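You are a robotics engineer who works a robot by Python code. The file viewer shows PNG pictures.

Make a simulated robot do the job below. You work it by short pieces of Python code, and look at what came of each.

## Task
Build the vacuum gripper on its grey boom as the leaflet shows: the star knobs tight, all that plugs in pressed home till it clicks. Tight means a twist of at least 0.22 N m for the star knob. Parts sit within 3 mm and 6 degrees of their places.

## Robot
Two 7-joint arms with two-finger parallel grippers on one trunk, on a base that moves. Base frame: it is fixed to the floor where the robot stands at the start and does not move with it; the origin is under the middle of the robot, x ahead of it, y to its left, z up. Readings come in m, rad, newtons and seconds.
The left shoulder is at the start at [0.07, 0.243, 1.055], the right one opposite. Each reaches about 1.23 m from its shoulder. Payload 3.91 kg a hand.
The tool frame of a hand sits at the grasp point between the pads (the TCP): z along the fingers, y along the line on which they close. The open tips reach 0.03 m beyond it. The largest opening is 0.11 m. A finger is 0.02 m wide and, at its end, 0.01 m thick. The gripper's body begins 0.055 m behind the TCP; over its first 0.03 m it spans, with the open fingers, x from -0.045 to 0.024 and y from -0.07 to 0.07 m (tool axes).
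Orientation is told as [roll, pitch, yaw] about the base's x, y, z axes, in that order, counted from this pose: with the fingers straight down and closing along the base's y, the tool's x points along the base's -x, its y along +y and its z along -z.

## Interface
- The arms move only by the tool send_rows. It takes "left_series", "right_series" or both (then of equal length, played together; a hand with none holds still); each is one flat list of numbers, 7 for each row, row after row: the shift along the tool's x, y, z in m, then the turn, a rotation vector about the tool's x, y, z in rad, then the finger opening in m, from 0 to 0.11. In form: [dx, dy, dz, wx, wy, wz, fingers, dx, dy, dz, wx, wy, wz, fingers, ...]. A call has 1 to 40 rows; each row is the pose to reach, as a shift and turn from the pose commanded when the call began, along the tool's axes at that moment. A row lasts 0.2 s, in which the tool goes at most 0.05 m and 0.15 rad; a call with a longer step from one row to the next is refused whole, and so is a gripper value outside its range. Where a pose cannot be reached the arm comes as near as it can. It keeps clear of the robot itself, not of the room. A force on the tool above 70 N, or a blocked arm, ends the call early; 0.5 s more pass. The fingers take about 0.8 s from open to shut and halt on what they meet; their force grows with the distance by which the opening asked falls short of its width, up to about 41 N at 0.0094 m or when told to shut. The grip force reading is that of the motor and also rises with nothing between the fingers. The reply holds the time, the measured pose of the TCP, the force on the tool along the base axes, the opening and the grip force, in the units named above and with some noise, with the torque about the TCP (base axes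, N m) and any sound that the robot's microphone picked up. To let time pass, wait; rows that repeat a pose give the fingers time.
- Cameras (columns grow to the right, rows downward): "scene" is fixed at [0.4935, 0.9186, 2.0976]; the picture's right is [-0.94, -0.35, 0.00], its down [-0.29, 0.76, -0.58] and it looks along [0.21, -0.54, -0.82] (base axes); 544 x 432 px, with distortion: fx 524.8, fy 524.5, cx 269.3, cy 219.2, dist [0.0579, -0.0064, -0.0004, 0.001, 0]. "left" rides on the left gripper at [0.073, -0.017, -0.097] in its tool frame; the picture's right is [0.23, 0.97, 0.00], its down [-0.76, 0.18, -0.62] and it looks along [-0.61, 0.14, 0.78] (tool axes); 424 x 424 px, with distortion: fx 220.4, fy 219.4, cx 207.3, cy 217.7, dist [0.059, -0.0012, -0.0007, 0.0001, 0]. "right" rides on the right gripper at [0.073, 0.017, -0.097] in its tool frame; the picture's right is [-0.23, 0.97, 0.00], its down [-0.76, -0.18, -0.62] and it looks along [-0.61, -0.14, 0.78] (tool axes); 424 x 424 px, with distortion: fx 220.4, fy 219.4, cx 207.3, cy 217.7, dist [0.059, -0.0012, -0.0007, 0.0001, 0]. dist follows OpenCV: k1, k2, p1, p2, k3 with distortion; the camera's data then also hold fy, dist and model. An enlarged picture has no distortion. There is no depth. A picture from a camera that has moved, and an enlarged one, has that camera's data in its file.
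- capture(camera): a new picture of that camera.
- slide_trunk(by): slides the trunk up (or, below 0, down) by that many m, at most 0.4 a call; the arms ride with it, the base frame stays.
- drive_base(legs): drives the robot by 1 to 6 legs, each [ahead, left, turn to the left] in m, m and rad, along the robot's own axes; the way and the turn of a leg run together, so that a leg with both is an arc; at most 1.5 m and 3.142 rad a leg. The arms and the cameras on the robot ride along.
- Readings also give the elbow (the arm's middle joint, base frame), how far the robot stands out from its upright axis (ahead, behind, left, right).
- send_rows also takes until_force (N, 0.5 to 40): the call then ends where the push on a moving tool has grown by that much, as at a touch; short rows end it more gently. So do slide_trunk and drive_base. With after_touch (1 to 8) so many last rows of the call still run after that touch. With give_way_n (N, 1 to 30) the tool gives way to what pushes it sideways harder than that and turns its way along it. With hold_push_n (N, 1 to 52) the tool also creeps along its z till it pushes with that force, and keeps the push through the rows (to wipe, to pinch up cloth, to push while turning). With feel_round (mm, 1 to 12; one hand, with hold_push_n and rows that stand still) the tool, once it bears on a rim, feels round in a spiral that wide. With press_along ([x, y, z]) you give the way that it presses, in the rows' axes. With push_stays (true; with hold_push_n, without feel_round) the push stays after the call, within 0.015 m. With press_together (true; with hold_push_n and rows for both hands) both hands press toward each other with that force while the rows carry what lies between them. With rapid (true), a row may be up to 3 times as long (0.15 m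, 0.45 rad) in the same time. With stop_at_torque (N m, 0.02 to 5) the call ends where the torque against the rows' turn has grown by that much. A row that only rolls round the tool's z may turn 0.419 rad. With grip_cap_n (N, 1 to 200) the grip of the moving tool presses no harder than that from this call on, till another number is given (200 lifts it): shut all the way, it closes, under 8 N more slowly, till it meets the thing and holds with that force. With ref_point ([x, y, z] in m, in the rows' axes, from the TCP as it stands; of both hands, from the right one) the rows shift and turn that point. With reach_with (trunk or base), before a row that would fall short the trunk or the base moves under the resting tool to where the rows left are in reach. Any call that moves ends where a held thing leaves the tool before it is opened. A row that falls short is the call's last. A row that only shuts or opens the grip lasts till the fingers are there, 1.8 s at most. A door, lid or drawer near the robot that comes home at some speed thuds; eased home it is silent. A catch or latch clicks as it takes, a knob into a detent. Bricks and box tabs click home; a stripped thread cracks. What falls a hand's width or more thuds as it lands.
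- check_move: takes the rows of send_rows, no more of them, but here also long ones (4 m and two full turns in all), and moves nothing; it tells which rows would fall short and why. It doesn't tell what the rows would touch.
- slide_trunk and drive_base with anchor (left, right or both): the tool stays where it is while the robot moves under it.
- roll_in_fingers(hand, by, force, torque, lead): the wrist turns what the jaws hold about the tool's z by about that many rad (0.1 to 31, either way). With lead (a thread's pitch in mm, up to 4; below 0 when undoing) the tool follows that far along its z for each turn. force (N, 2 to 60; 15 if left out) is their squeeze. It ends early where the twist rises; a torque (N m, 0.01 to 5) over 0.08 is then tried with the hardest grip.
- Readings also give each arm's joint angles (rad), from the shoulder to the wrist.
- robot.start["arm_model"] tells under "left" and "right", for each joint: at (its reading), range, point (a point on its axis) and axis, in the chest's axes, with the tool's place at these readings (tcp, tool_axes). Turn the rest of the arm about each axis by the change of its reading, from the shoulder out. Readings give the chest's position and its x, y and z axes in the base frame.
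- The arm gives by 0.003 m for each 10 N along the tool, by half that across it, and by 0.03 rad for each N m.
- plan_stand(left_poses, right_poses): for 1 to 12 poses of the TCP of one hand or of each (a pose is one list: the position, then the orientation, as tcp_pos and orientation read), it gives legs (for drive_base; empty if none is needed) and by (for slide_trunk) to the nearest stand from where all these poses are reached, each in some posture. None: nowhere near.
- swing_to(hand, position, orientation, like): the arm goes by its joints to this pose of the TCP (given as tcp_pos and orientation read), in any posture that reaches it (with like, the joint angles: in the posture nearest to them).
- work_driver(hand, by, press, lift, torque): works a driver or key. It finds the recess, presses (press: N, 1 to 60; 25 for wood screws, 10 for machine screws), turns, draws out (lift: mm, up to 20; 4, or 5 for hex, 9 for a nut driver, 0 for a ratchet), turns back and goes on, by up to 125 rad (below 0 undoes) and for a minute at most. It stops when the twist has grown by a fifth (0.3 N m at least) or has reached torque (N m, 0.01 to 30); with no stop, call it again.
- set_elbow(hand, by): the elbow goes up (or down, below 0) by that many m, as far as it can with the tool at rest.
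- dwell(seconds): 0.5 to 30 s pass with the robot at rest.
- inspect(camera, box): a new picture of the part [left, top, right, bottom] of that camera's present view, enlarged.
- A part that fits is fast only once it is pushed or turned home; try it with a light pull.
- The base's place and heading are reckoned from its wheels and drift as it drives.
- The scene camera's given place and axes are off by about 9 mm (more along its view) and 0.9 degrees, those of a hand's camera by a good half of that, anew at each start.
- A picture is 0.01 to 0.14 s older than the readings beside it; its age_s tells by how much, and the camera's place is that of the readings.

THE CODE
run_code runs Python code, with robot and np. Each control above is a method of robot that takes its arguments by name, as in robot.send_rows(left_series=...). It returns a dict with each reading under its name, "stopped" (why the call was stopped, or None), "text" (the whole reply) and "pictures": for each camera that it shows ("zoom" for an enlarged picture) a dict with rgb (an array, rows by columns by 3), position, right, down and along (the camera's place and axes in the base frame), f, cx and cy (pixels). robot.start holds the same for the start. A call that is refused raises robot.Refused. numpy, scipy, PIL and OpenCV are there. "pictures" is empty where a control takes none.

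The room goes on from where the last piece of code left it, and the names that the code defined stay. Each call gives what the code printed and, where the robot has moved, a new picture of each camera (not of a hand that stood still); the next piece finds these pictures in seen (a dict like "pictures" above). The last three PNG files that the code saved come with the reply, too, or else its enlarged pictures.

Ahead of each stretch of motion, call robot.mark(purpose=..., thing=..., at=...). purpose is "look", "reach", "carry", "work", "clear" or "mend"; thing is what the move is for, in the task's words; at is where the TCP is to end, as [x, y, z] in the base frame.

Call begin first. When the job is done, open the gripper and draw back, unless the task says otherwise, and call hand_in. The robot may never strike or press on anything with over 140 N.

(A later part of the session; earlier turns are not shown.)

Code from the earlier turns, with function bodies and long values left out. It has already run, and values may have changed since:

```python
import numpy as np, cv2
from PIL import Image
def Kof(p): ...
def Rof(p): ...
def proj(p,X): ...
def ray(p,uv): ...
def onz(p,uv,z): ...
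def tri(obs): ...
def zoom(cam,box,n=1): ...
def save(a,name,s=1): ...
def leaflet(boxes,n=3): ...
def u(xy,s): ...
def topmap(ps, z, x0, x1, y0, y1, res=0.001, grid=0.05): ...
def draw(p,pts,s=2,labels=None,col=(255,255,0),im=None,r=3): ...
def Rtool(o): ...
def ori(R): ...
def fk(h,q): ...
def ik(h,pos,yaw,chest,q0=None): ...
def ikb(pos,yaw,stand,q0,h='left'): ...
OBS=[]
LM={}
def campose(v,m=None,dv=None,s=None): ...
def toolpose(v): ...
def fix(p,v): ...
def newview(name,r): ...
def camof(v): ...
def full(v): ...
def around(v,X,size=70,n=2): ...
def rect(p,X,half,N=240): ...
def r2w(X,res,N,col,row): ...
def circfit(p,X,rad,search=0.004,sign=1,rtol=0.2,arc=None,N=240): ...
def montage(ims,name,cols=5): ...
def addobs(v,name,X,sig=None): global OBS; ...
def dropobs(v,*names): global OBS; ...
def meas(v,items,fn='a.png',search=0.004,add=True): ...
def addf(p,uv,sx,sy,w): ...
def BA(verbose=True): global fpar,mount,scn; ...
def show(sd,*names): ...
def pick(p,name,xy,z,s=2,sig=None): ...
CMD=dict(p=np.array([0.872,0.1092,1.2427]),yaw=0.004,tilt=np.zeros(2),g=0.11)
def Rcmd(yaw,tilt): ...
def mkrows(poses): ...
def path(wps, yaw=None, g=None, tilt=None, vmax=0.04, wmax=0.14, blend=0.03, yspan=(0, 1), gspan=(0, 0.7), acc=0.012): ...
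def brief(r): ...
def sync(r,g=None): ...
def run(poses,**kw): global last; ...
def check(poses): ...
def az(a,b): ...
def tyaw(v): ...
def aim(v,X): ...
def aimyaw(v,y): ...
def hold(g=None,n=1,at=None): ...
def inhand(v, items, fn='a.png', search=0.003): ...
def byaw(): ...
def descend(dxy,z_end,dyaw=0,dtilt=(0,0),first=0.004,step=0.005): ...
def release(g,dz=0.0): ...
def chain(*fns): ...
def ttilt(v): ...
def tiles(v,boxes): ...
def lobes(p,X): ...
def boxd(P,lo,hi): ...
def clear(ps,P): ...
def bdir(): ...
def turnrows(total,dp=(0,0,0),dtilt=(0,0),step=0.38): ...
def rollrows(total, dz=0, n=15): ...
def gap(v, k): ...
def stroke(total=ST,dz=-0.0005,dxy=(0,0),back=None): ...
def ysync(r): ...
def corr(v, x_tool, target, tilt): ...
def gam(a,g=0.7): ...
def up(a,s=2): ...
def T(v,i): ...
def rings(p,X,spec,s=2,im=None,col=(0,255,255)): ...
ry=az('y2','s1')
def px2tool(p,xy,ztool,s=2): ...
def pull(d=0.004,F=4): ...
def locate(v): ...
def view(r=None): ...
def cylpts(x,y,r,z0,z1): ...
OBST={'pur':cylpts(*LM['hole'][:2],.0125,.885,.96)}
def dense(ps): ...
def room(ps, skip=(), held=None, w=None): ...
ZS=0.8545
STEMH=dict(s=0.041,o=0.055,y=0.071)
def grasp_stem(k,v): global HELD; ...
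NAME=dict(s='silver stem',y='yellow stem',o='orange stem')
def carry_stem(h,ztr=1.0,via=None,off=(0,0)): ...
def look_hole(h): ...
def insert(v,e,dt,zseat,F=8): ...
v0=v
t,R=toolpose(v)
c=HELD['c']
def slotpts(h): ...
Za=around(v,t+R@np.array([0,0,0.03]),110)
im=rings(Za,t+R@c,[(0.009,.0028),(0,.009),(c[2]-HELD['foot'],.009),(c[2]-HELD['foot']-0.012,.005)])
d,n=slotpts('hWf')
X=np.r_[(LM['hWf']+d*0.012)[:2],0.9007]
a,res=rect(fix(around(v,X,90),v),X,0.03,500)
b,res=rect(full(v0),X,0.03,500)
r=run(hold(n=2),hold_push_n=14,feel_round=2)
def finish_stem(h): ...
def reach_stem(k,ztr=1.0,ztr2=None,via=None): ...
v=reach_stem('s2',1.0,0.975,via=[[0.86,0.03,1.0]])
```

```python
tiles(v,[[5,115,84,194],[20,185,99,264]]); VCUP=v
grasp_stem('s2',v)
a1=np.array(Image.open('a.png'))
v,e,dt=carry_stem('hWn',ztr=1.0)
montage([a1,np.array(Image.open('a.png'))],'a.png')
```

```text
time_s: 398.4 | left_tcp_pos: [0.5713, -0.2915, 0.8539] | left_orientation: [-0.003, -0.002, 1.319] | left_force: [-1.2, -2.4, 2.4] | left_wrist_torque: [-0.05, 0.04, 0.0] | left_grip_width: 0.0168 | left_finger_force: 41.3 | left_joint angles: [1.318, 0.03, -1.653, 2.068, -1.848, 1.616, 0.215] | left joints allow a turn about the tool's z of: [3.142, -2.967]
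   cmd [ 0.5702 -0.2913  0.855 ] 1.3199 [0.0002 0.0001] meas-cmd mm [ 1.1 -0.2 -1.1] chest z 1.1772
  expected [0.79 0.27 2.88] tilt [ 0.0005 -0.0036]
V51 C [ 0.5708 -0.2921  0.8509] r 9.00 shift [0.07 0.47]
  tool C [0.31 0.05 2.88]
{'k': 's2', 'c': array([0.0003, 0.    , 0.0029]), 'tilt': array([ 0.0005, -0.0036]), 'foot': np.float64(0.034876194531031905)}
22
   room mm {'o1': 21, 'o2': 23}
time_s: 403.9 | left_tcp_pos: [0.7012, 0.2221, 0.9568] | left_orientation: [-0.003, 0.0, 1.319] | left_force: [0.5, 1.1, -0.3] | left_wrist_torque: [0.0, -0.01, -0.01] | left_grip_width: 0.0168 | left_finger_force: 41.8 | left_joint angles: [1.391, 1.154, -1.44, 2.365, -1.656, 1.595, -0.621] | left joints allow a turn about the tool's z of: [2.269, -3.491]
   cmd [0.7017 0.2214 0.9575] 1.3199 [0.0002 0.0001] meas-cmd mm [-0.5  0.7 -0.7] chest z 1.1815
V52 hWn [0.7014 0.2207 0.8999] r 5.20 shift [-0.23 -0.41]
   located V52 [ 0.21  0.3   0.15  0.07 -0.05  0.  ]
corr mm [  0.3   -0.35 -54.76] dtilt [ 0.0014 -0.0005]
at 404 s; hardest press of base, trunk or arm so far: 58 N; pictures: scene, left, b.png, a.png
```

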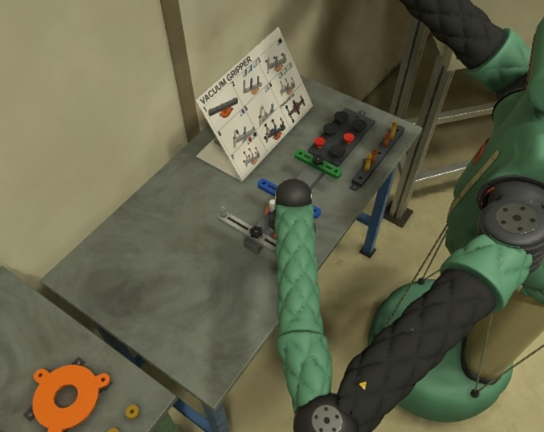

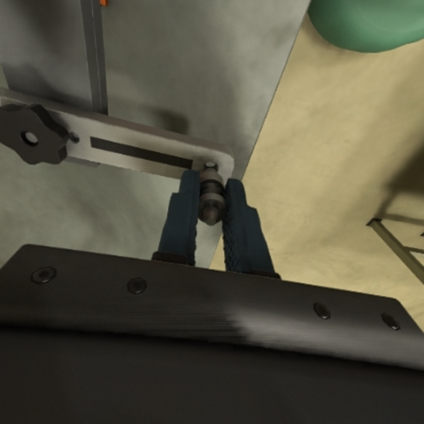

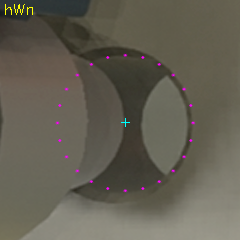

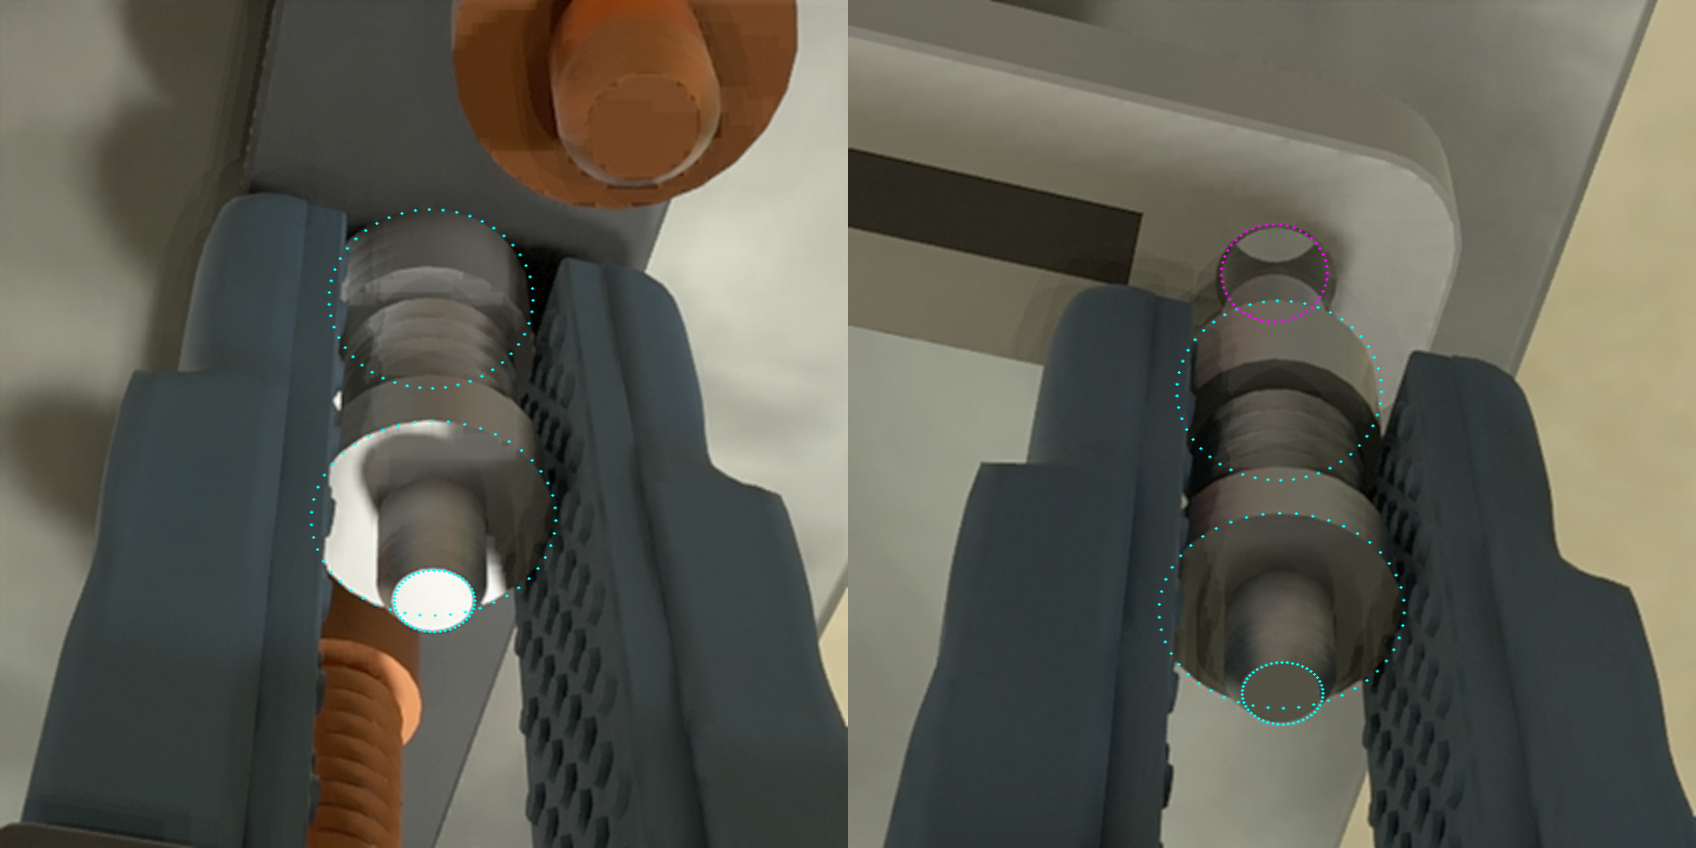

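```python
def plug(v,e,dt,zseat,thing,mouth=0.012,F=14):
    dz=CMD['p'][2]-toolpose(v)[0][2]
    r=run(descend(e[:2],zseat+dz+mouth+0.0015,dtilt=dt,first=0.003,step=0.005)); assert not r['stopped']
    robot.mark(purpose='work',thing='press the '+thing+' home',at=[float(CMD['p'][0]),float(CMD['p'][1]),float(zseat)])
    r=run(hold(n=2),hold_push_n=F,feel_round=2)
    gap=r['left_tcp_pos'][2]-zseat; print('   above seat mm',round(gap*1e3,1),'heard',r.get('heard'))
    return ('snap' in str(r.get('heard'))) and gap<0.002
ok=plug(v,e,dt,0.9006+HELD['foot'],'silver stem'); print(ok)
```

```text
time_s: 404.9 | left_tcp_pos: [0.7024, 0.2224, 0.948] | left_orientation: [-0.001, 0.0, 1.319] | left_force: [0.0, -0.4, -0.3] | left_wrist_torque: [0.0, 0.01, 0.02] | left_grip_width: 0.0168 | left_finger_force: 40.8 | left_joint angles: [1.379, 1.154, -1.445, 2.363, -1.672, 1.587, -0.623] | left joints allow a turn about the tool's z of: [2.269, -3.491]
   cmd [0.702  0.221  0.9489] 1.3199 [ 0.0017 -0.0004] meas-cmd mm [ 0.4  1.4 -0.9] chest z 1.1815
time_s: 407.6 | left_tcp_pos: [0.701, 0.2215, 0.9359] | left_orientation: [0.003, -0.003, 1.315] | left_force: [-1.2, -1.2, 0.7] | left_mean force: [-1.92, 1.18, 2.97] | left_wrist_torque: [-0.08, 0.0, 0.01] | left_grip_width: 0.0168 | left_finger_force: 41.0 | left_joint angles: [1.36, 1.15, -1.454, 2.36, -1.695, 1.58, -0.623] | left joints allow a turn about the tool's z of: [2.269, -3.665] | the left tool went since the first touch: [-0.0003, 0.0001, -0.0008] | heard: snap | stopped in row 2 (left hand): it sank and bears again, or is held from two sides; the commanded pose is now the measured one
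   cmd [0.701  0.2215 0.9359] 1.315 [0.0037 0.0021] meas-cmd mm [0. 0. 0.] chest z 1.1814
   above seat mm 0.4 heard snap
True
at 408 s; hardest press of base, trunk or arm so far: 58 N; pictures: scene, left
```

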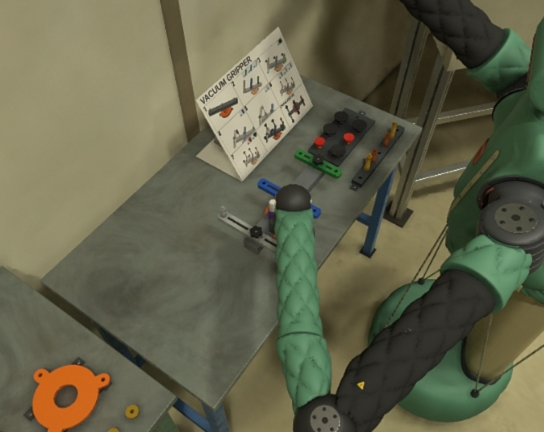

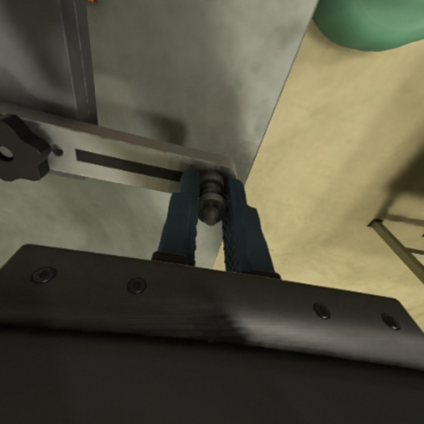

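```python
finish_stem('hWn')
v=reach_stem('y1',0.99,0.975)
```

```text
time_s: 408.7 | left_tcp_pos: [0.701, 0.2215, 0.9359] | left_orientation: [0.003, -0.001, 1.317] | left_force: [-0.4, -0.8, -1.7] | left_wrist_torque: [-0.05, -0.06, -0.01] | left_grip_width: 0.0168 | left_finger_force: 41.2 | left_joint angles: [1.358, 1.15, -1.454, 2.36, -1.695, 1.58, -0.623] | left joints allow a turn about the tool's z of: [2.269, -3.665] | stopped in row 3 (left hand): the force on the tool changed by as much as was asked; the commanded pose now lies on the row's line, as far along as the tool got
   cmd [0.701  0.2215 0.9359] 1.317 [0.0017 0.0027] meas-cmd mm [0. 0. 0.] chest z 1.1815
   rose mm 0.0
time_s: 409.2 | left_tcp_pos: [0.702, 0.2213, 0.9368] | left_orientation: [0.003, -0.001, 1.317] | left_force: [-0.4, -0.3, 0.0] | left_mean force: [-0.5, -0.79, -1.15] | left_wrist_torque: [-0.02, 0.01, 0.0] | left_grip_width: 0.0397 | left_finger_force: 0.0 | left_joint angles: [1.36, 1.15, -1.452, 2.36, -1.693, 1.581, -0.623] | left joints allow a turn about the tool's z of: [2.269, -3.665]
   cmd [0.701  0.2215 0.9359] 1.317 [0.0017 0.0027] meas-cmd mm [ 1.  -0.2  0.9] chest z 1.1816
18
   room mm {'y1': 11, 'barW': 7, 'thWn': 10}
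time_s: 413.9 | left_tcp_pos: [0.5926, -0.2119, 0.8802] | left_orientation: [0.003, -0.003, 1.317] | left_force: [-0.1, -0.3, 0.7] | left_wrist_torque: [0.0, -0.02, -0.03] | left_grip_width: 0.0397 | left_finger_force: 0.0 | left_joint angles: [1.34, 0.194, -1.616, 2.187, -1.813, 1.634, 0.164] | left joints allow a turn about the tool's z of: [3.142, -2.967]
   cmd [ 0.5915 -0.2113  0.8825] 1.3148 [-0.002  0.002] meas-cmd mm [ 1.1 -0.6 -2.3] chest z 1.1794
V53 cy1 [ 0.5908 -0.2117  0.8807] r 8.98 shift [-0.68 -0.36]
   located V53 [ 0.65  0.21  0.16 -0.    0.   -0.  ]
at 414 s; hardest press of base, trunk or arm so far: 58 N; pictures: scene, left, c.png
```

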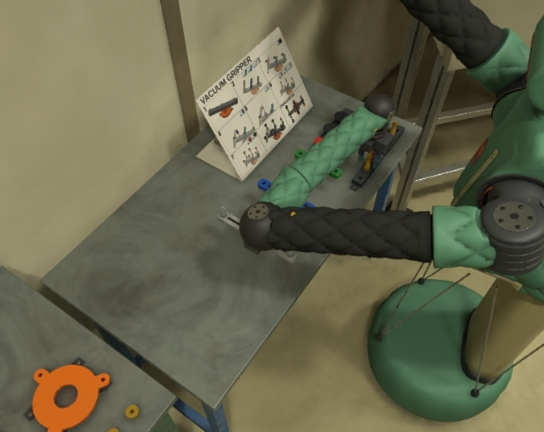

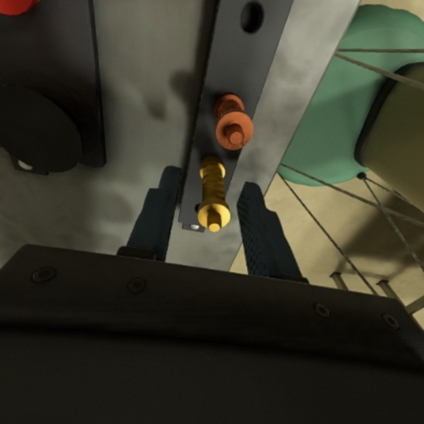

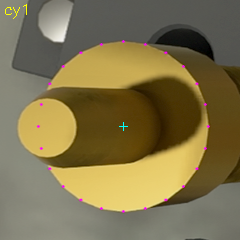

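```python
grasp_stem('y1',v)
```

```text
time_s: 415.7 | left_tcp_pos: [0.5912, -0.2105, 0.8549] | left_orientation: [-0.001, 0.0, 1.307] | left_force: [-0.2, -0.2, 0.1] | left_wrist_torque: [-0.02, -0.01, -0.01] | left_grip_width: 0.017 | left_finger_force: 40.9 | left_joint angles: [1.316, 0.197, -1.649, 2.18, -1.859, 1.609, 0.15] | left joints allow a turn about the tool's z of: [3.142, -2.967]
   cmd [ 0.5899 -0.211   0.8572] 1.3122 [-0.005   0.0003] meas-cmd mm [ 1.3  0.5 -2.3] chest z 1.1794
  expected [  0.57  -0.78 -25.97] tilt [ 0.0001 -0.0001]
V54 C [ 0.5906 -0.2107  0.8807] r 8.94 shift [-0.12  0.44]
  tool C [  0.17   0.23 -25.97]
{'k': 'y1', 'c': array([ 0.0002,  0.0002, -0.026 ]), 'tilt': array([ 0.0001, -0.0001]), 'foot': np.float64(0.03602631566954117)}
at 416 s; hardest press of base, trunk or arm so far: 58 N; pictures: scene, left, b.png, a.png
```

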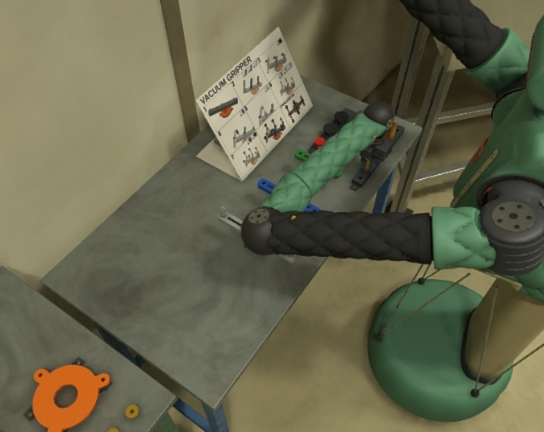

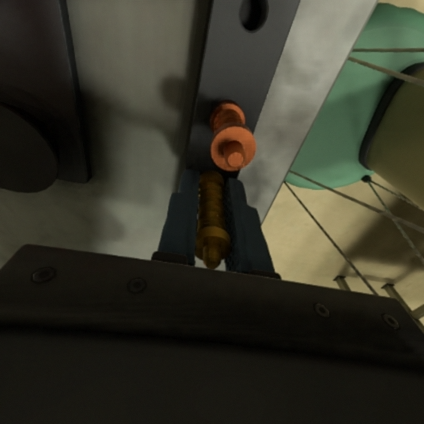

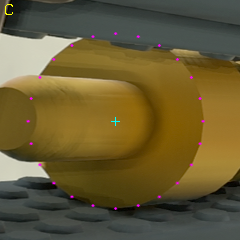

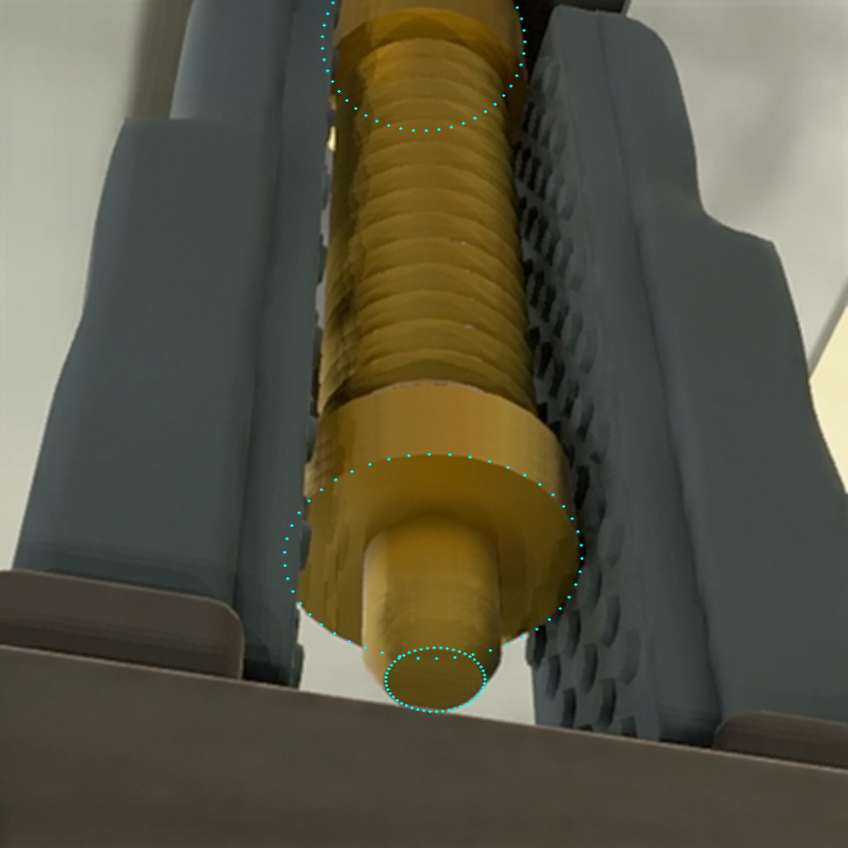

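```python
v,e,dt=carry_stem('hBf',ztr=0.995)
```

```text
17
   room mm {'o1': 22}
time_s: 419.4 | left_tcp_pos: [0.8556, 0.0155, 0.9586] | left_orientation: [0.001, 0.0, 1.307] | left_force: [-0.2, -0.1, -1.1] | left_wrist_torque: [0.0, -0.01, 0.02] | left_grip_width: 0.017 | left_finger_force: 41.7 | left_joint angles: [1.424, 0.641, -1.443, 1.963, -1.672, 1.649, -0.525] | left joints allow a turn about the tool's z of: [2.443, -3.491]
   cmd [0.8553 0.015  0.9586] 1.3122 [-0.005   0.0003] meas-cmd mm [ 0.3  0.5 -0. ] chest z 1.179
V55 hBf [0.855  0.0147 0.8999] r 5.20 shift [-0.01 -0.18]
   located V55 [ 0.01  0.13  0.07  0.03 -0.   -0.  ]
corr mm [ -0.8   -0.82 -84.78] dtilt [ 0.0001 -0.0008]
at 419 s; hardest press of base, trunk or arm so far: 58 N; pictures: scene, left, b.png, a.png
```

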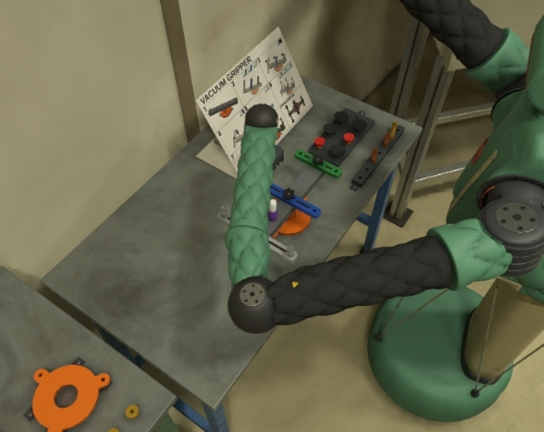

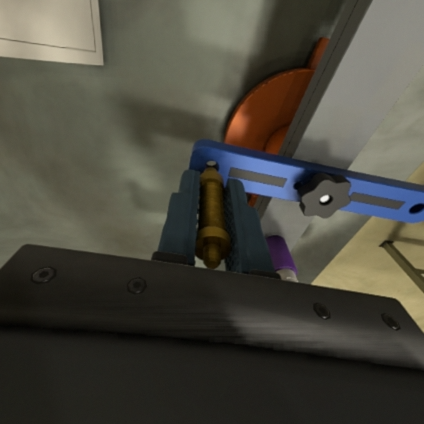

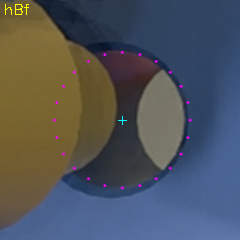

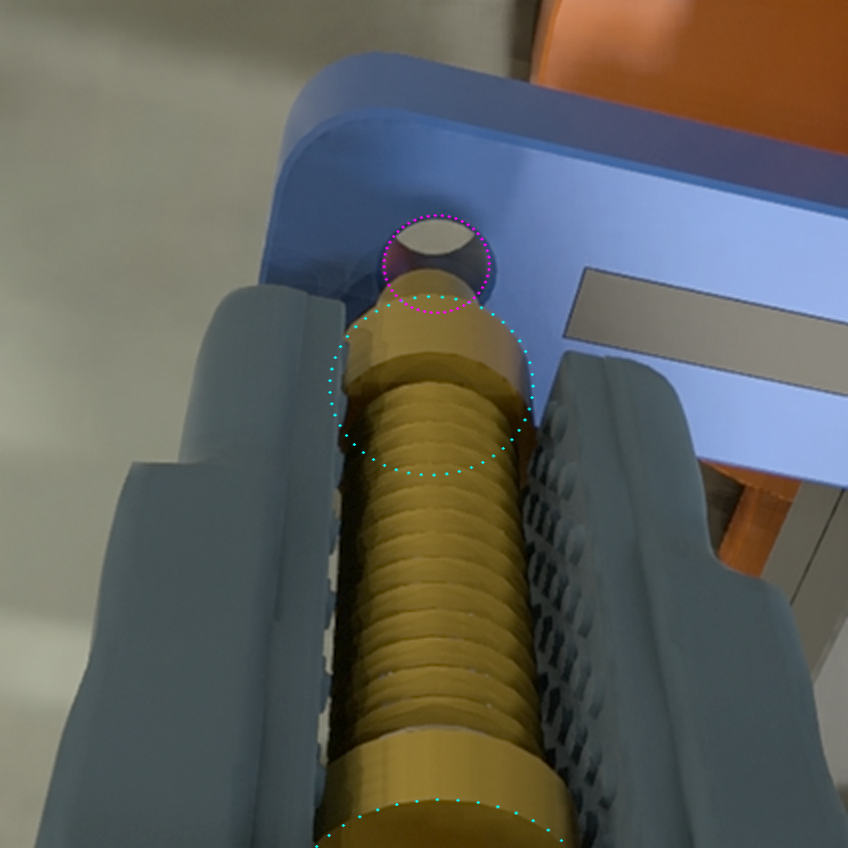

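```python
BIAS=np.array([0.00006,0.00025,0])
ok=plug(v,e+BIAS,dt,0.9006+HELD['foot'],'yellow stem'); assert ok
finish_stem('hBf')
v=reach_stem('y2',1.025,0.97)
```

```text
time_s: 420.3 | left_tcp_pos: [0.8556, 0.014, 0.9509] | left_orientation: [0.001, 0.0, 1.307] | left_force: [0.2, 0.9, -1.0] | left_wrist_torque: [-0.03, 0.0, 0.02] | left_grip_width: 0.017 | left_finger_force: 40.7 | left_joint angles: [1.415, 0.639, -1.449, 1.963, -1.682, 1.642, -0.525] | left joints allow a turn about the tool's z of: [2.443, -3.491]
   cmd [0.8546 0.0144 0.95  ] 1.3122 [-0.0049 -0.0005] meas-cmd mm [ 1.  -0.4  0.9] chest z 1.1789
time_s: 423.4 | left_tcp_pos: [0.8548, 0.016, 0.9354] | left_orientation: [-0.001, 0.0, 1.309] | left_force: [-0.3, 0.8, 1.5] | left_mean force: [-0.22, 1.41, 4.51] | left_wrist_torque: [0.03, -0.03, -0.03] | left_grip_width: 0.017 | left_finger_force: 41.4 | left_joint angles: [1.4, 0.641, -1.456, 1.962, -1.702, 1.63, -0.527] | left joints allow a turn about the tool's z of: [2.443, -3.665] | the left tool went since the first touch: [0.0, 0.0004, -0.0008] | heard: snap | stopped in row 2 (left hand): it sank and bears again, or is held from two sides; the commanded pose is now the measured one
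   cmd [0.8548 0.016  0.9354] 1.309 [-0.0003 -0.001 ] meas-cmd mm [0. 0. 0.] chest z 1.1787
   above seat mm -1.2 heard snap
time_s: 424.6 | left_tcp_pos: [0.8548, 0.0159, 0.9354] | left_orientation: [-0.001, 0.0, 1.309] | left_force: [1.3, 0.8, -2.8] | left_wrist_torque: [0.0, -0.04, -0.04] | left_grip_width: 0.017 | left_finger_force: 41.3 | left_joint angles: [1.4, 0.642, -1.456, 1.963, -1.703, 1.63, -0.527] | left joints allow a turn about the tool's z of: [2.443, -3.665] | stopped in row 4 (left hand): the force on the tool changed by as much as was asked; the commanded pose now lies on the row's line, as far along as the tool got
   cmd [0.8548 0.0159 0.9354] 1.309 [-0.0003 -0.001 ] meas-cmd mm [0. 0. 0.] chest z 1.179
   rose mm 0.0
time_s: 425.4 | left_tcp_pos: [0.8544, 0.0145, 0.937] | left_orientation: [0.001, -0.001, 1.309] | left_force: [-0.7, 0.2, 0.1] | left_mean force: [0.47, 0.58, -0.72] | left_wrist_torque: [0.02, -0.01, -0.02] | left_grip_width: 0.0398 | left_finger_force: 0.0 | left_joint angles: [1.401, 0.641, -1.456, 1.962, -1.702, 1.632, -0.527] | left joints allow a turn about the tool's z of: [2.443, -3.665]
   cmd [0.8548 0.0159 0.9354] 1.309 [-0.0003 -0.001 ] meas-cmd mm [-0.4 -1.4  1.6] chest z 1.179
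20
   room mm {'y2': 11, 'barB': 6, 'thBf': 8}
time_s: 429.9 | left_tcp_pos: [0.5486, -0.3738, 0.8838] | left_orientation: [0.001, -0.001, 1.309] | left_force: [0.2, -1.2, -0.2] | left_wrist_torque: [0.0, -0.04, 0.0] | left_grip_width: 0.0398 | left_finger_force: 0.1 | left_joint angles: [1.358, -0.134, -1.637, 1.941, -1.789, 1.613, 0.241] | left joints allow a turn about the tool's z of: [3.142, -2.793]
   cmd [ 0.5488 -0.3733  0.8825] 1.3148 [-0.002  0.002] meas-cmd mm [-0.2 -0.5  1.3] chest z 1.1802
V56 cy2 [ 0.5484 -0.3733  0.8807] r 9.04 shift [-0.36  0.05]
   located V56 [ 0.35 -0.03 -0.02 -0.   -0.   -0.  ]
at 430 s; hardest press of base, trunk or arm so far: 58 N; pictures: scene, left, c.png
```

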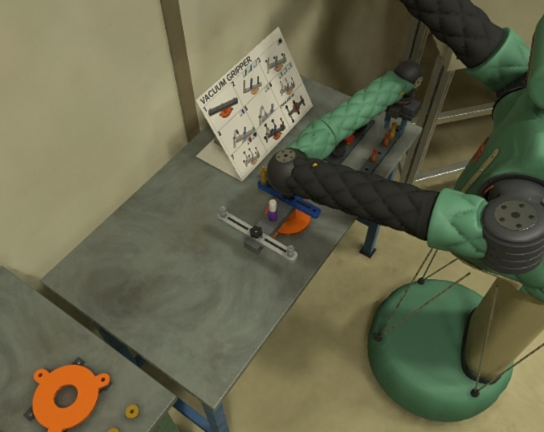

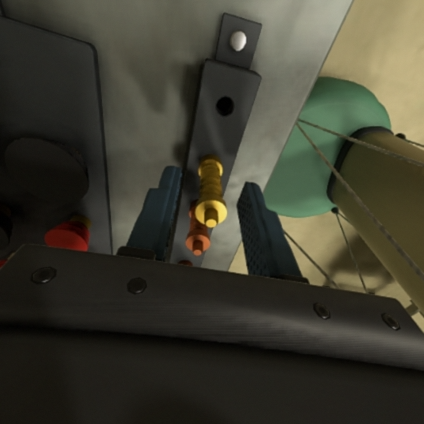

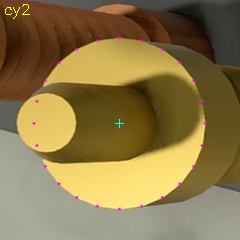

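```python
grasp_stem('y2',v)
a1=np.array(Image.open('a.png'))
v,e,dt=carry_stem('hBn',ztr=0.995)
montage([a1,np.array(Image.open('a.png'))],'a.png')
```

```text
time_s: 431.6 | left_tcp_pos: [0.5485, -0.3742, 0.8543] | left_orientation: [-0.002, 0.003, 1.318] | left_force: [1.3, -0.2, 0.9] | left_wrist_torque: [0.03, -0.01, -0.02] | left_grip_width: 0.0171 | left_finger_force: 40.9 | left_joint angles: [1.333, -0.129, -1.676, 1.932, -1.829, 1.583, 0.243] | left joints allow a turn about the tool's z of: [3.142, -2.967]
   cmd [ 0.5488 -0.3727  0.8534] 1.3206 [-0.0026  0.0016] meas-cmd mm [-0.3 -1.5  0.9] chest z 1.1802
  expected [ -0.9    0.09 -26.32] tilt [-0.0037 -0.0006]
V57 C [ 0.5483 -0.3753  0.8807] r 8.93 shift [-0.55 -2.  ]
  tool C [  1.18   0.03 -26.31]
{'k': 'y2', 'c': array([ 0.0012,  0.    , -0.0263]), 'tilt': array([-0.0037, -0.0006]), 'foot': np.float64(0.03568907526593435)}
20
   room mm {'o2': 21}
time_s: 435.9 | left_tcp_pos: [0.6852, 0.0618, 0.9593] | left_orientation: [0.001, 0.001, 1.317] | left_force: [0.6, -0.1, -1.7] | left_wrist_torque: [0.01, 0.03, -0.02] | left_grip_width: 0.0171 | left_finger_force: 41.1 | left_joint angles: [1.379, 0.805, -1.422, 2.361, -1.665, 1.67, -0.284] | left joints allow a turn about the tool's z of: [2.618, -3.316]
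   cmd [0.6856 0.0614 0.9583] 1.3206 [-0.0026  0.0016] meas-cmd mm [-0.4  0.4  1. ] chest z 1.1778
V58 hBn [0.6844 0.0598 0.8999] r 5.20 shift [-0.89 -0.64]
   located V58 [ 0.81  0.48  0.22  0.11 -0.19  0.  ]
corr mm [ -0.87  -0.95 -85.93] dtilt [-0.0035 -0.002 ]
at 436 s; hardest press of base, trunk or arm so far: 58 N; pictures: scene, left, b.png, a.png
```

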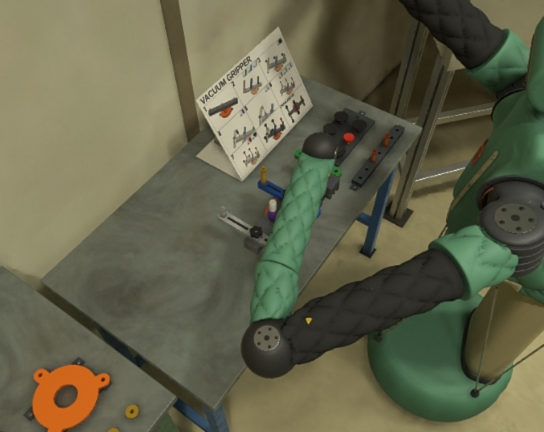

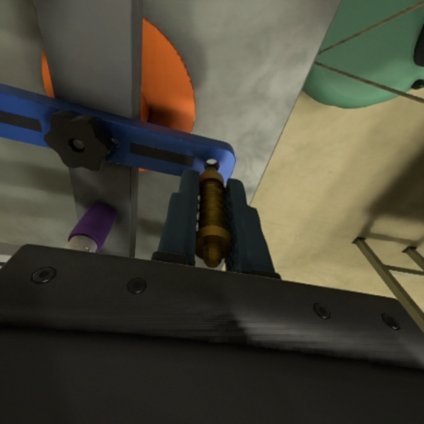

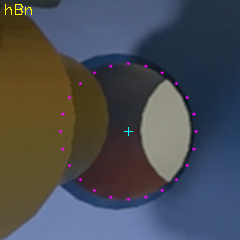

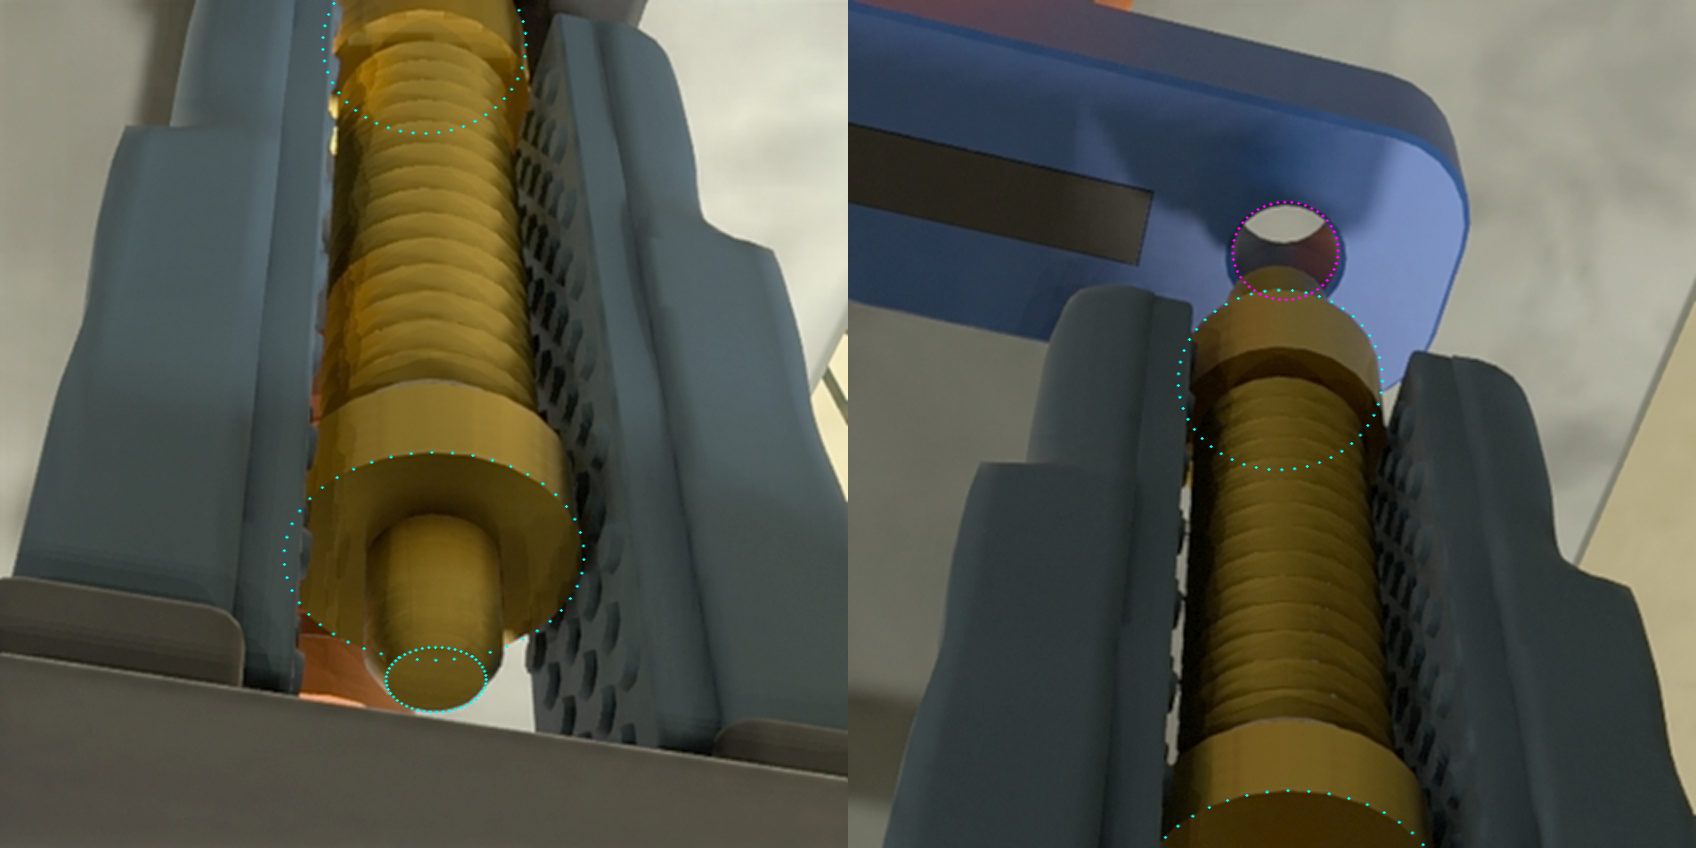

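```python
ok=plug(v,e+BIAS*0.3,dt,0.9006+HELD['foot'],'yellow stem'); assert ok
finish_stem('hBn')
v=reach_stem('o1',1.025,0.975)
```

```text
time_s: 436.8 | left_tcp_pos: [0.6857, 0.0603, 0.9502] | left_orientation: [-0.003, 0.007, 1.318] | left_force: [-0.1, -0.4, -0.6] | left_wrist_torque: [-0.01, -0.02, 0.02] | left_grip_width: 0.0171 | left_finger_force: 40.9 | left_joint angles: [1.363, 0.806, -1.429, 2.363, -1.688, 1.658, -0.286] | left joints allow a turn about the tool's z of: [2.618, -3.316]
   cmd [0.6848 0.0606 0.9486] 1.3206 [-0.0061 -0.0004] meas-cmd mm [ 0.9 -0.3  1.6] chest z 1.1777
time_s: 439.8 | left_tcp_pos: [0.6844, 0.0622, 0.9358] | left_orientation: [0.0, 0.004, 1.318] | left_force: [0.3, -0.4, 1.9] | left_mean force: [-0.38, 2.3, 1.97] | left_wrist_torque: [-0.03, -0.02, -0.01] | left_grip_width: 0.0171 | left_finger_force: 40.8 | left_joint angles: [1.346, 0.808, -1.442, 2.36, -1.712, 1.651, -0.291] | left joints allow a turn about the tool's z of: [2.618, -3.316] | the left tool went since the first touch: [0.0001, 0.0003, -0.0009] | heard: snap | stopped in row 2 (left hand): it sank and bears again, or is held from two sides; the commanded pose is now the measured one
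   cmd [0.6844 0.0622 0.9358] 1.318 [-0.0039  0.001 ] meas-cmd mm [0. 0. 0.] chest z 1.1777
   above seat mm -0.5 heard snap
time_s: 440.9 | left_tcp_pos: [0.6844, 0.0622, 0.9358] | left_orientation: [0.0, 0.004, 1.318] | left_force: [1.5, -0.4, -3.1] | left_wrist_torque: [-0.03, -0.02, 0.01] | left_grip_width: 0.0171 | left_finger_force: 41.0 | left_joint angles: [1.346, 0.808, -1.44, 2.36, -1.714, 1.651, -0.29] | left joints allow a turn about the tool's z of: [2.618, -3.316] | stopped in row 3 (left hand): the force on the tool changed by as much as was asked; the commanded pose now lies on the row's line, as far along as the tool got
   cmd [0.6844 0.0622 0.9358] 1.318 [-0.0039  0.001 ] meas-cmd mm [0. 0. 0.] chest z 1.1777
   rose mm 0.0
time_s: 441.4 | left_tcp_pos: [0.684, 0.0625, 0.9357] | left_orientation: [0.0, 0.004, 1.318] | left_force: [-0.8, -1.0, -0.8] | left_mean force: [0.8, -0.15, -0.94] | left_wrist_torque: [-0.02, 0.04, -0.02] | left_grip_width: 0.0398 | left_finger_force: 0.1 | left_joint angles: [1.344, 0.808, -1.442, 2.36, -1.712, 1.651, -0.291] | left joints allow a turn about the tool's z of: [2.618, -3.316]
   cmd [0.6844 0.0622 0.9358] 1.318 [-0.0039  0.001 ] meas-cmd mm [-0.4  0.3 -0.1] chest z 1.1778
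16
   room mm {'o1': 11, 'barB': 7, 'thBn': 9}
time_s: 445.1 | left_tcp_pos: [0.5832, -0.2547, 0.8831] | left_orientation: [0.002, 0.004, 1.318] | left_force: [-0.9, 0.8, 0.5] | left_wrist_torque: [-0.01, -0.03, 0.02] | left_grip_width: 0.0398 | left_finger_force: 0.0 | left_joint angles: [1.337, 0.108, -1.611, 2.133, -1.812, 1.637, 0.194] | left joints allow a turn about the tool's z of: [3.142, -2.967]
   cmd [ 0.581  -0.2518  0.8825] 1.3148 [-0.002  0.002] meas-cmd mm [ 2.2 -2.9  0.6] chest z 1.1788
V59 co1 [ 0.581  -0.2527  0.8649] r 9.04 shift [ 0.06 -0.87]
   located V59 [-0.05  0.57  0.39  0.05  0.01 -0.  ]
at 445 s; hardest press of base, trunk or arm so far: 58 N; pictures: scene, left, c.png
```

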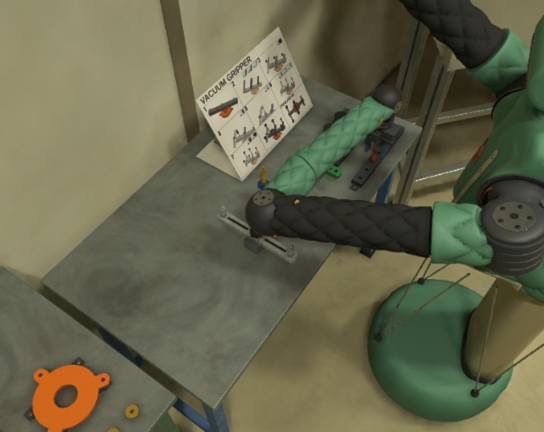

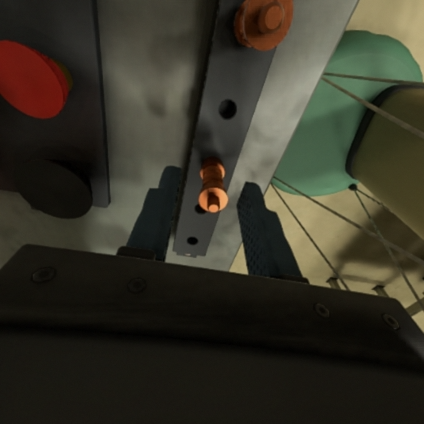

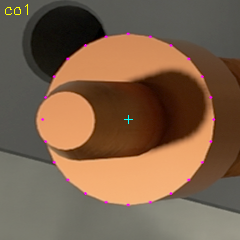

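```python
grasp_stem('o1',v)
a1=np.array(Image.open('a.png'))
v,e,dt=carry_stem('hGf',ztr=0.995)
montage([a1,np.array(Image.open('a.png'))],'a.png')
```

```text
time_s: 446.6 | left_tcp_pos: [0.5788, -0.252, 0.8527] | left_orientation: [-0.004, -0.004, 1.309] | left_force: [-0.4, -0.5, -0.3] | left_wrist_torque: [-0.01, 0.01, 0.0] | left_grip_width: 0.0169 | left_finger_force: 40.7 | left_joint angles: [1.314, 0.112, -1.653, 2.126, -1.857, 1.618, 0.182] | left joints allow a turn about the tool's z of: [3.142, -2.967]
   cmd [ 0.5794 -0.2495  0.8536] 1.3119 [0.0009 0.0005] meas-cmd mm [-0.6 -2.5 -0.9] chest z 1.1788
  expected [ -1.26  -2.05 -11.72] tilt [ 0.0028 -0.0043]
V60 C [ 0.5785 -0.2525  0.8649] r 8.93 shift [-0.49 -1.22]
  tool C [  0.05   0.16 -11.73]
{'k': 'o1', 'c': array([ 0.0001,  0.0002, -0.0117]), 'tilt': array([ 0.0028, -0.0043]), 'foot': np.float64(0.03427347929360515)}
15
   room mm {}
time_s: 449.9 | left_tcp_pos: [0.7925, -0.1348, 0.957] | left_orientation: [-0.004, -0.004, 1.309] | left_force: [0.6, -0.3, -1.1] | left_wrist_torque: [0.02, 0.02, -0.01] | left_grip_width: 0.0169 | left_finger_force: 41.1 | left_joint angles: [1.426, 0.387, -1.464, 1.967, -1.689, 1.67, -0.271] | left joints allow a turn about the tool's z of: [2.618, -3.316]
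   cmd [ 0.7909 -0.133   0.9569] 1.3119 [0.0009 0.0005] meas-cmd mm [ 1.6 -1.8  0.1] chest z 1.1782
V61 hGf [ 0.791  -0.1344  0.8999] r 5.20 shift [ 0.34 -1.34]
   located V61 [-0.32  0.99  0.5   0.23  0.07 -0.  ]
corr mm [ -0.65   0.9  -68.75] dtilt [-0.0008  0.0004]
at 450 s; hardest press of base, trunk or arm so far: 58 N; pictures: scene, left, b.png, a.png
```

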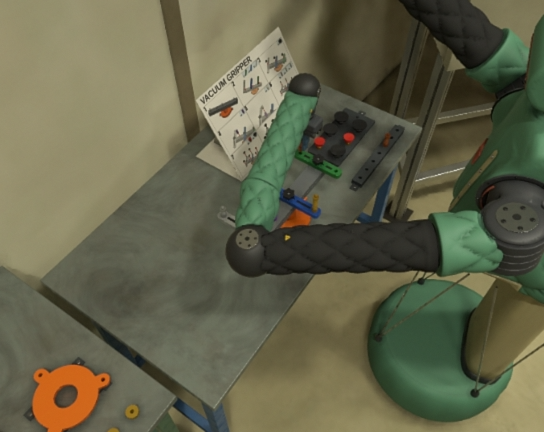

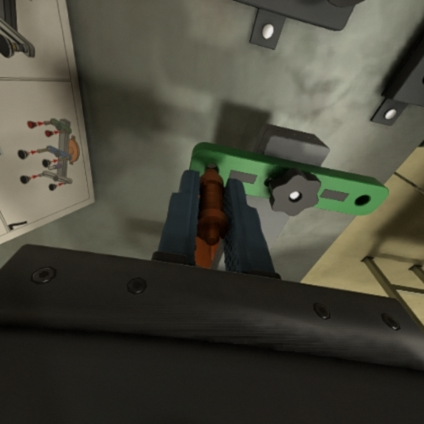

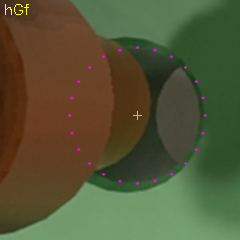

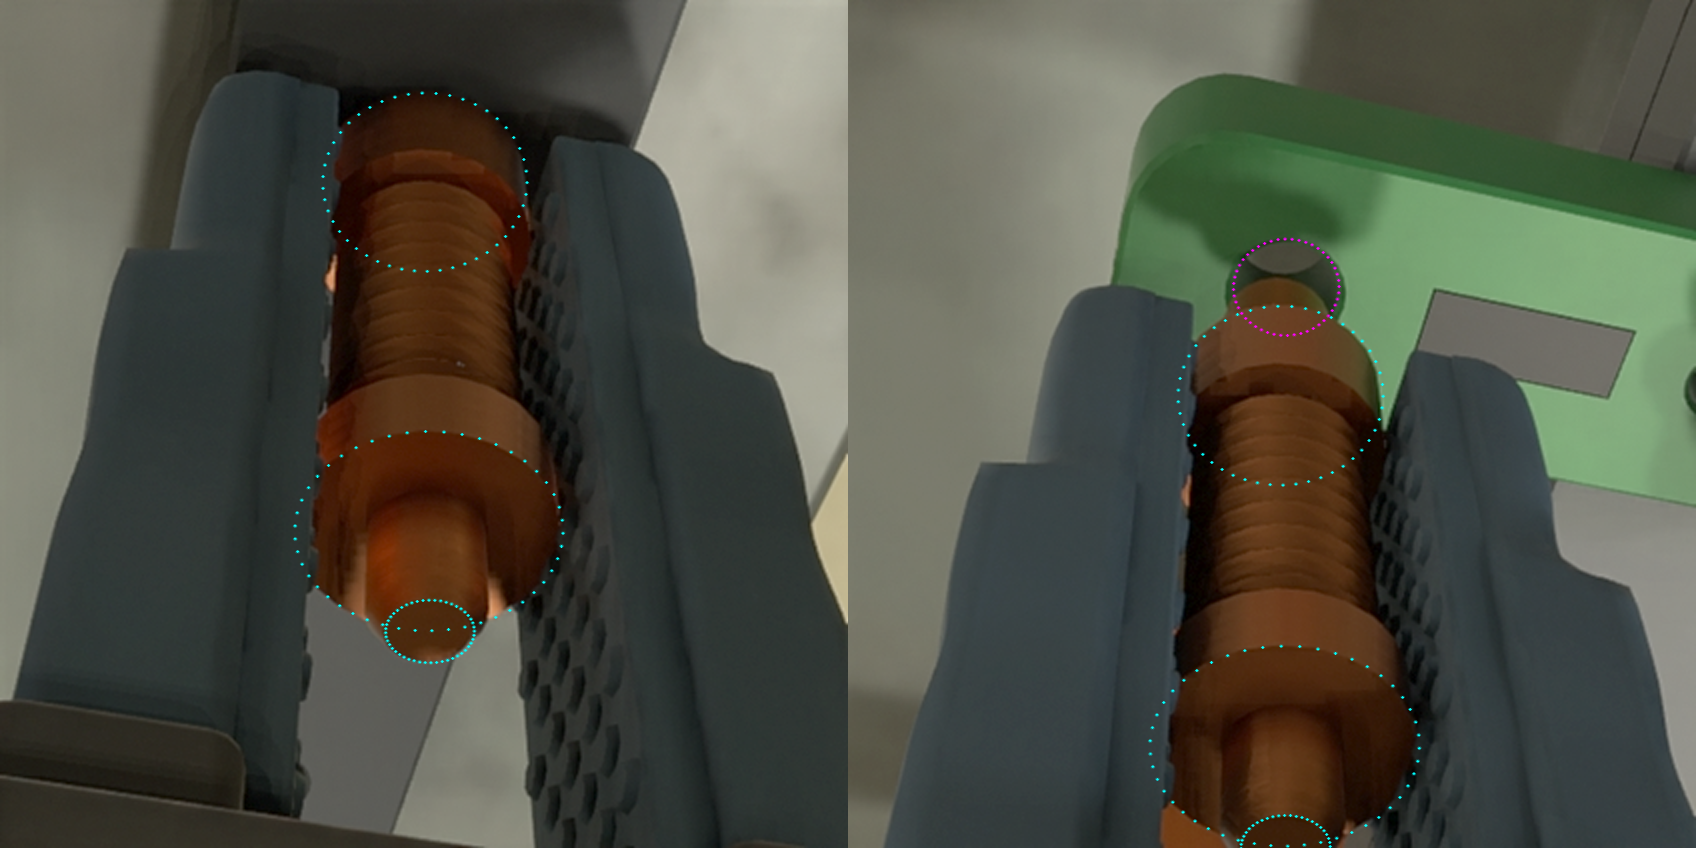

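```python
ok=plug(v,e+BIAS,dt,0.9006+HELD['foot'],'orange stem'); assert ok
finish_stem('hGf')
v=reach_stem('o2',1.01,0.97)
```

```text
time_s: 450.8 | left_tcp_pos: [0.791, -0.134, 0.9488] | left_orientation: [-0.004, -0.004, 1.309] | left_force: [-0.4, -0.2, -1.2] | left_wrist_torque: [-0.01, -0.02, 0.04] | left_grip_width: 0.0169 | left_finger_force: 40.6 | left_joint angles: [1.417, 0.391, -1.471, 1.967, -1.7, 1.663, -0.272] | left joints allow a turn about the tool's z of: [2.618, -3.316]
   cmd [ 0.7903 -0.1318  0.9483] 1.3119 [0.0001 0.0009] meas-cmd mm [ 0.7 -2.2  0.5] chest z 1.1782
time_s: 453.2 | left_tcp_pos: [0.7907, -0.1322, 0.9348] | left_orientation: [0.003, -0.004, 1.309] | left_force: [-2.5, -0.5, 0.0] | left_mean force: [-0.87, 0.94, 2.55] | left_wrist_torque: [-0.03, 0.05, 0.04] | left_grip_width: 0.0169 | left_finger_force: 41.3 | left_joint angles: [1.403, 0.391, -1.482, 1.963, -1.716, 1.655, -0.278] | left joints allow a turn about the tool's z of: [2.618, -3.316] | the left tool went since the first touch: [-0.0001, 0.0002, -0.0008] | heard: snap | stopped in row 2 (left hand): it sank and bears again, or is held from two sides; the commanded pose is now the measured one
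   cmd [ 0.7907 -0.1322  0.9348] 1.309 [0.0046 0.0019] meas-cmd mm [0. 0. 0.] chest z 1.1779
   above seat mm -0.1 heard snap
time_s: 454.4 | left_tcp_pos: [0.7907, -0.1322, 0.9348] | left_orientation: [0.003, -0.004, 1.309] | left_force: [0.2, 1.5, -1.5] | left_wrist_torque: [-0.01, -0.02, -0.04] | left_grip_width: 0.0169 | left_finger_force: 40.7 | left_joint angles: [1.403, 0.391, -1.482, 1.965, -1.716, 1.655, -0.276] | left joints allow a turn about the tool's z of: [2.618, -3.316] | stopped in row 4 (left hand): the force on the tool changed by as much as was asked; the commanded pose now lies on the row's line, as far along as the tool got
   cmd [ 0.7907 -0.1322  0.9348] 1.309 [0.0046 0.0019] meas-cmd mm [0. 0. 0.] chest z 1.1775
   rose mm 0.0
time_s: 455.0 | left_tcp_pos: [0.7917, -0.1331, 0.936] | left_orientation: [0.003, -0.005, 1.309] | left_force: [0.3, -0.1, -0.6] | left_mean force: [-0.41, 0.9, -0.69] | left_wrist_torque: [0.02, 0.01, 0.0] | left_grip_width: 0.04 | left_finger_force: 0.1 | left_joint angles: [1.403, 0.391, -1.482, 1.962, -1.714, 1.655, -0.278] | left joints allow a turn about the tool's z of: [2.618, -3.316]
   cmd [ 0.7907 -0.1322  0.9348] 1.309 [0.0046 0.0019] meas-cmd mm [ 1.  -0.9  1.2] chest z 1.1775
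15
   room mm {'kG': 12, 'o2': 11, 'barG': 6, 'thGf': 8}
time_s: 458.5 | left_tcp_pos: [0.5602, -0.3346, 0.8819] | left_orientation: [-0.003, -0.001, 1.308] | left_force: [0.6, 0.1, 0.9] | left_wrist_torque: [0.0, 0.0, 0.01] | left_grip_width: 0.04 | left_finger_force: 0.1 | left_joint angles: [1.353, -0.056, -1.628, 2.011, -1.799, 1.625, 0.232] | left joints allow a turn about the tool's z of: [3.142, -2.793]
   cmd [ 0.5595 -0.3329  0.8825] 1.3148 [-0.002  0.002] meas-cmd mm [ 0.7 -1.7 -0.6] chest z 1.1768
V62 co2 [ 0.5593 -0.3338  0.8649] r 8.96 shift [-0.29 -0.98]
   located V62 [ 0.28  0.64  0.43  0.05 -0.02 -0.  ]
at 458 s; hardest press of base, trunk or arm so far: 58 N; pictures: scene, left, c.png
```

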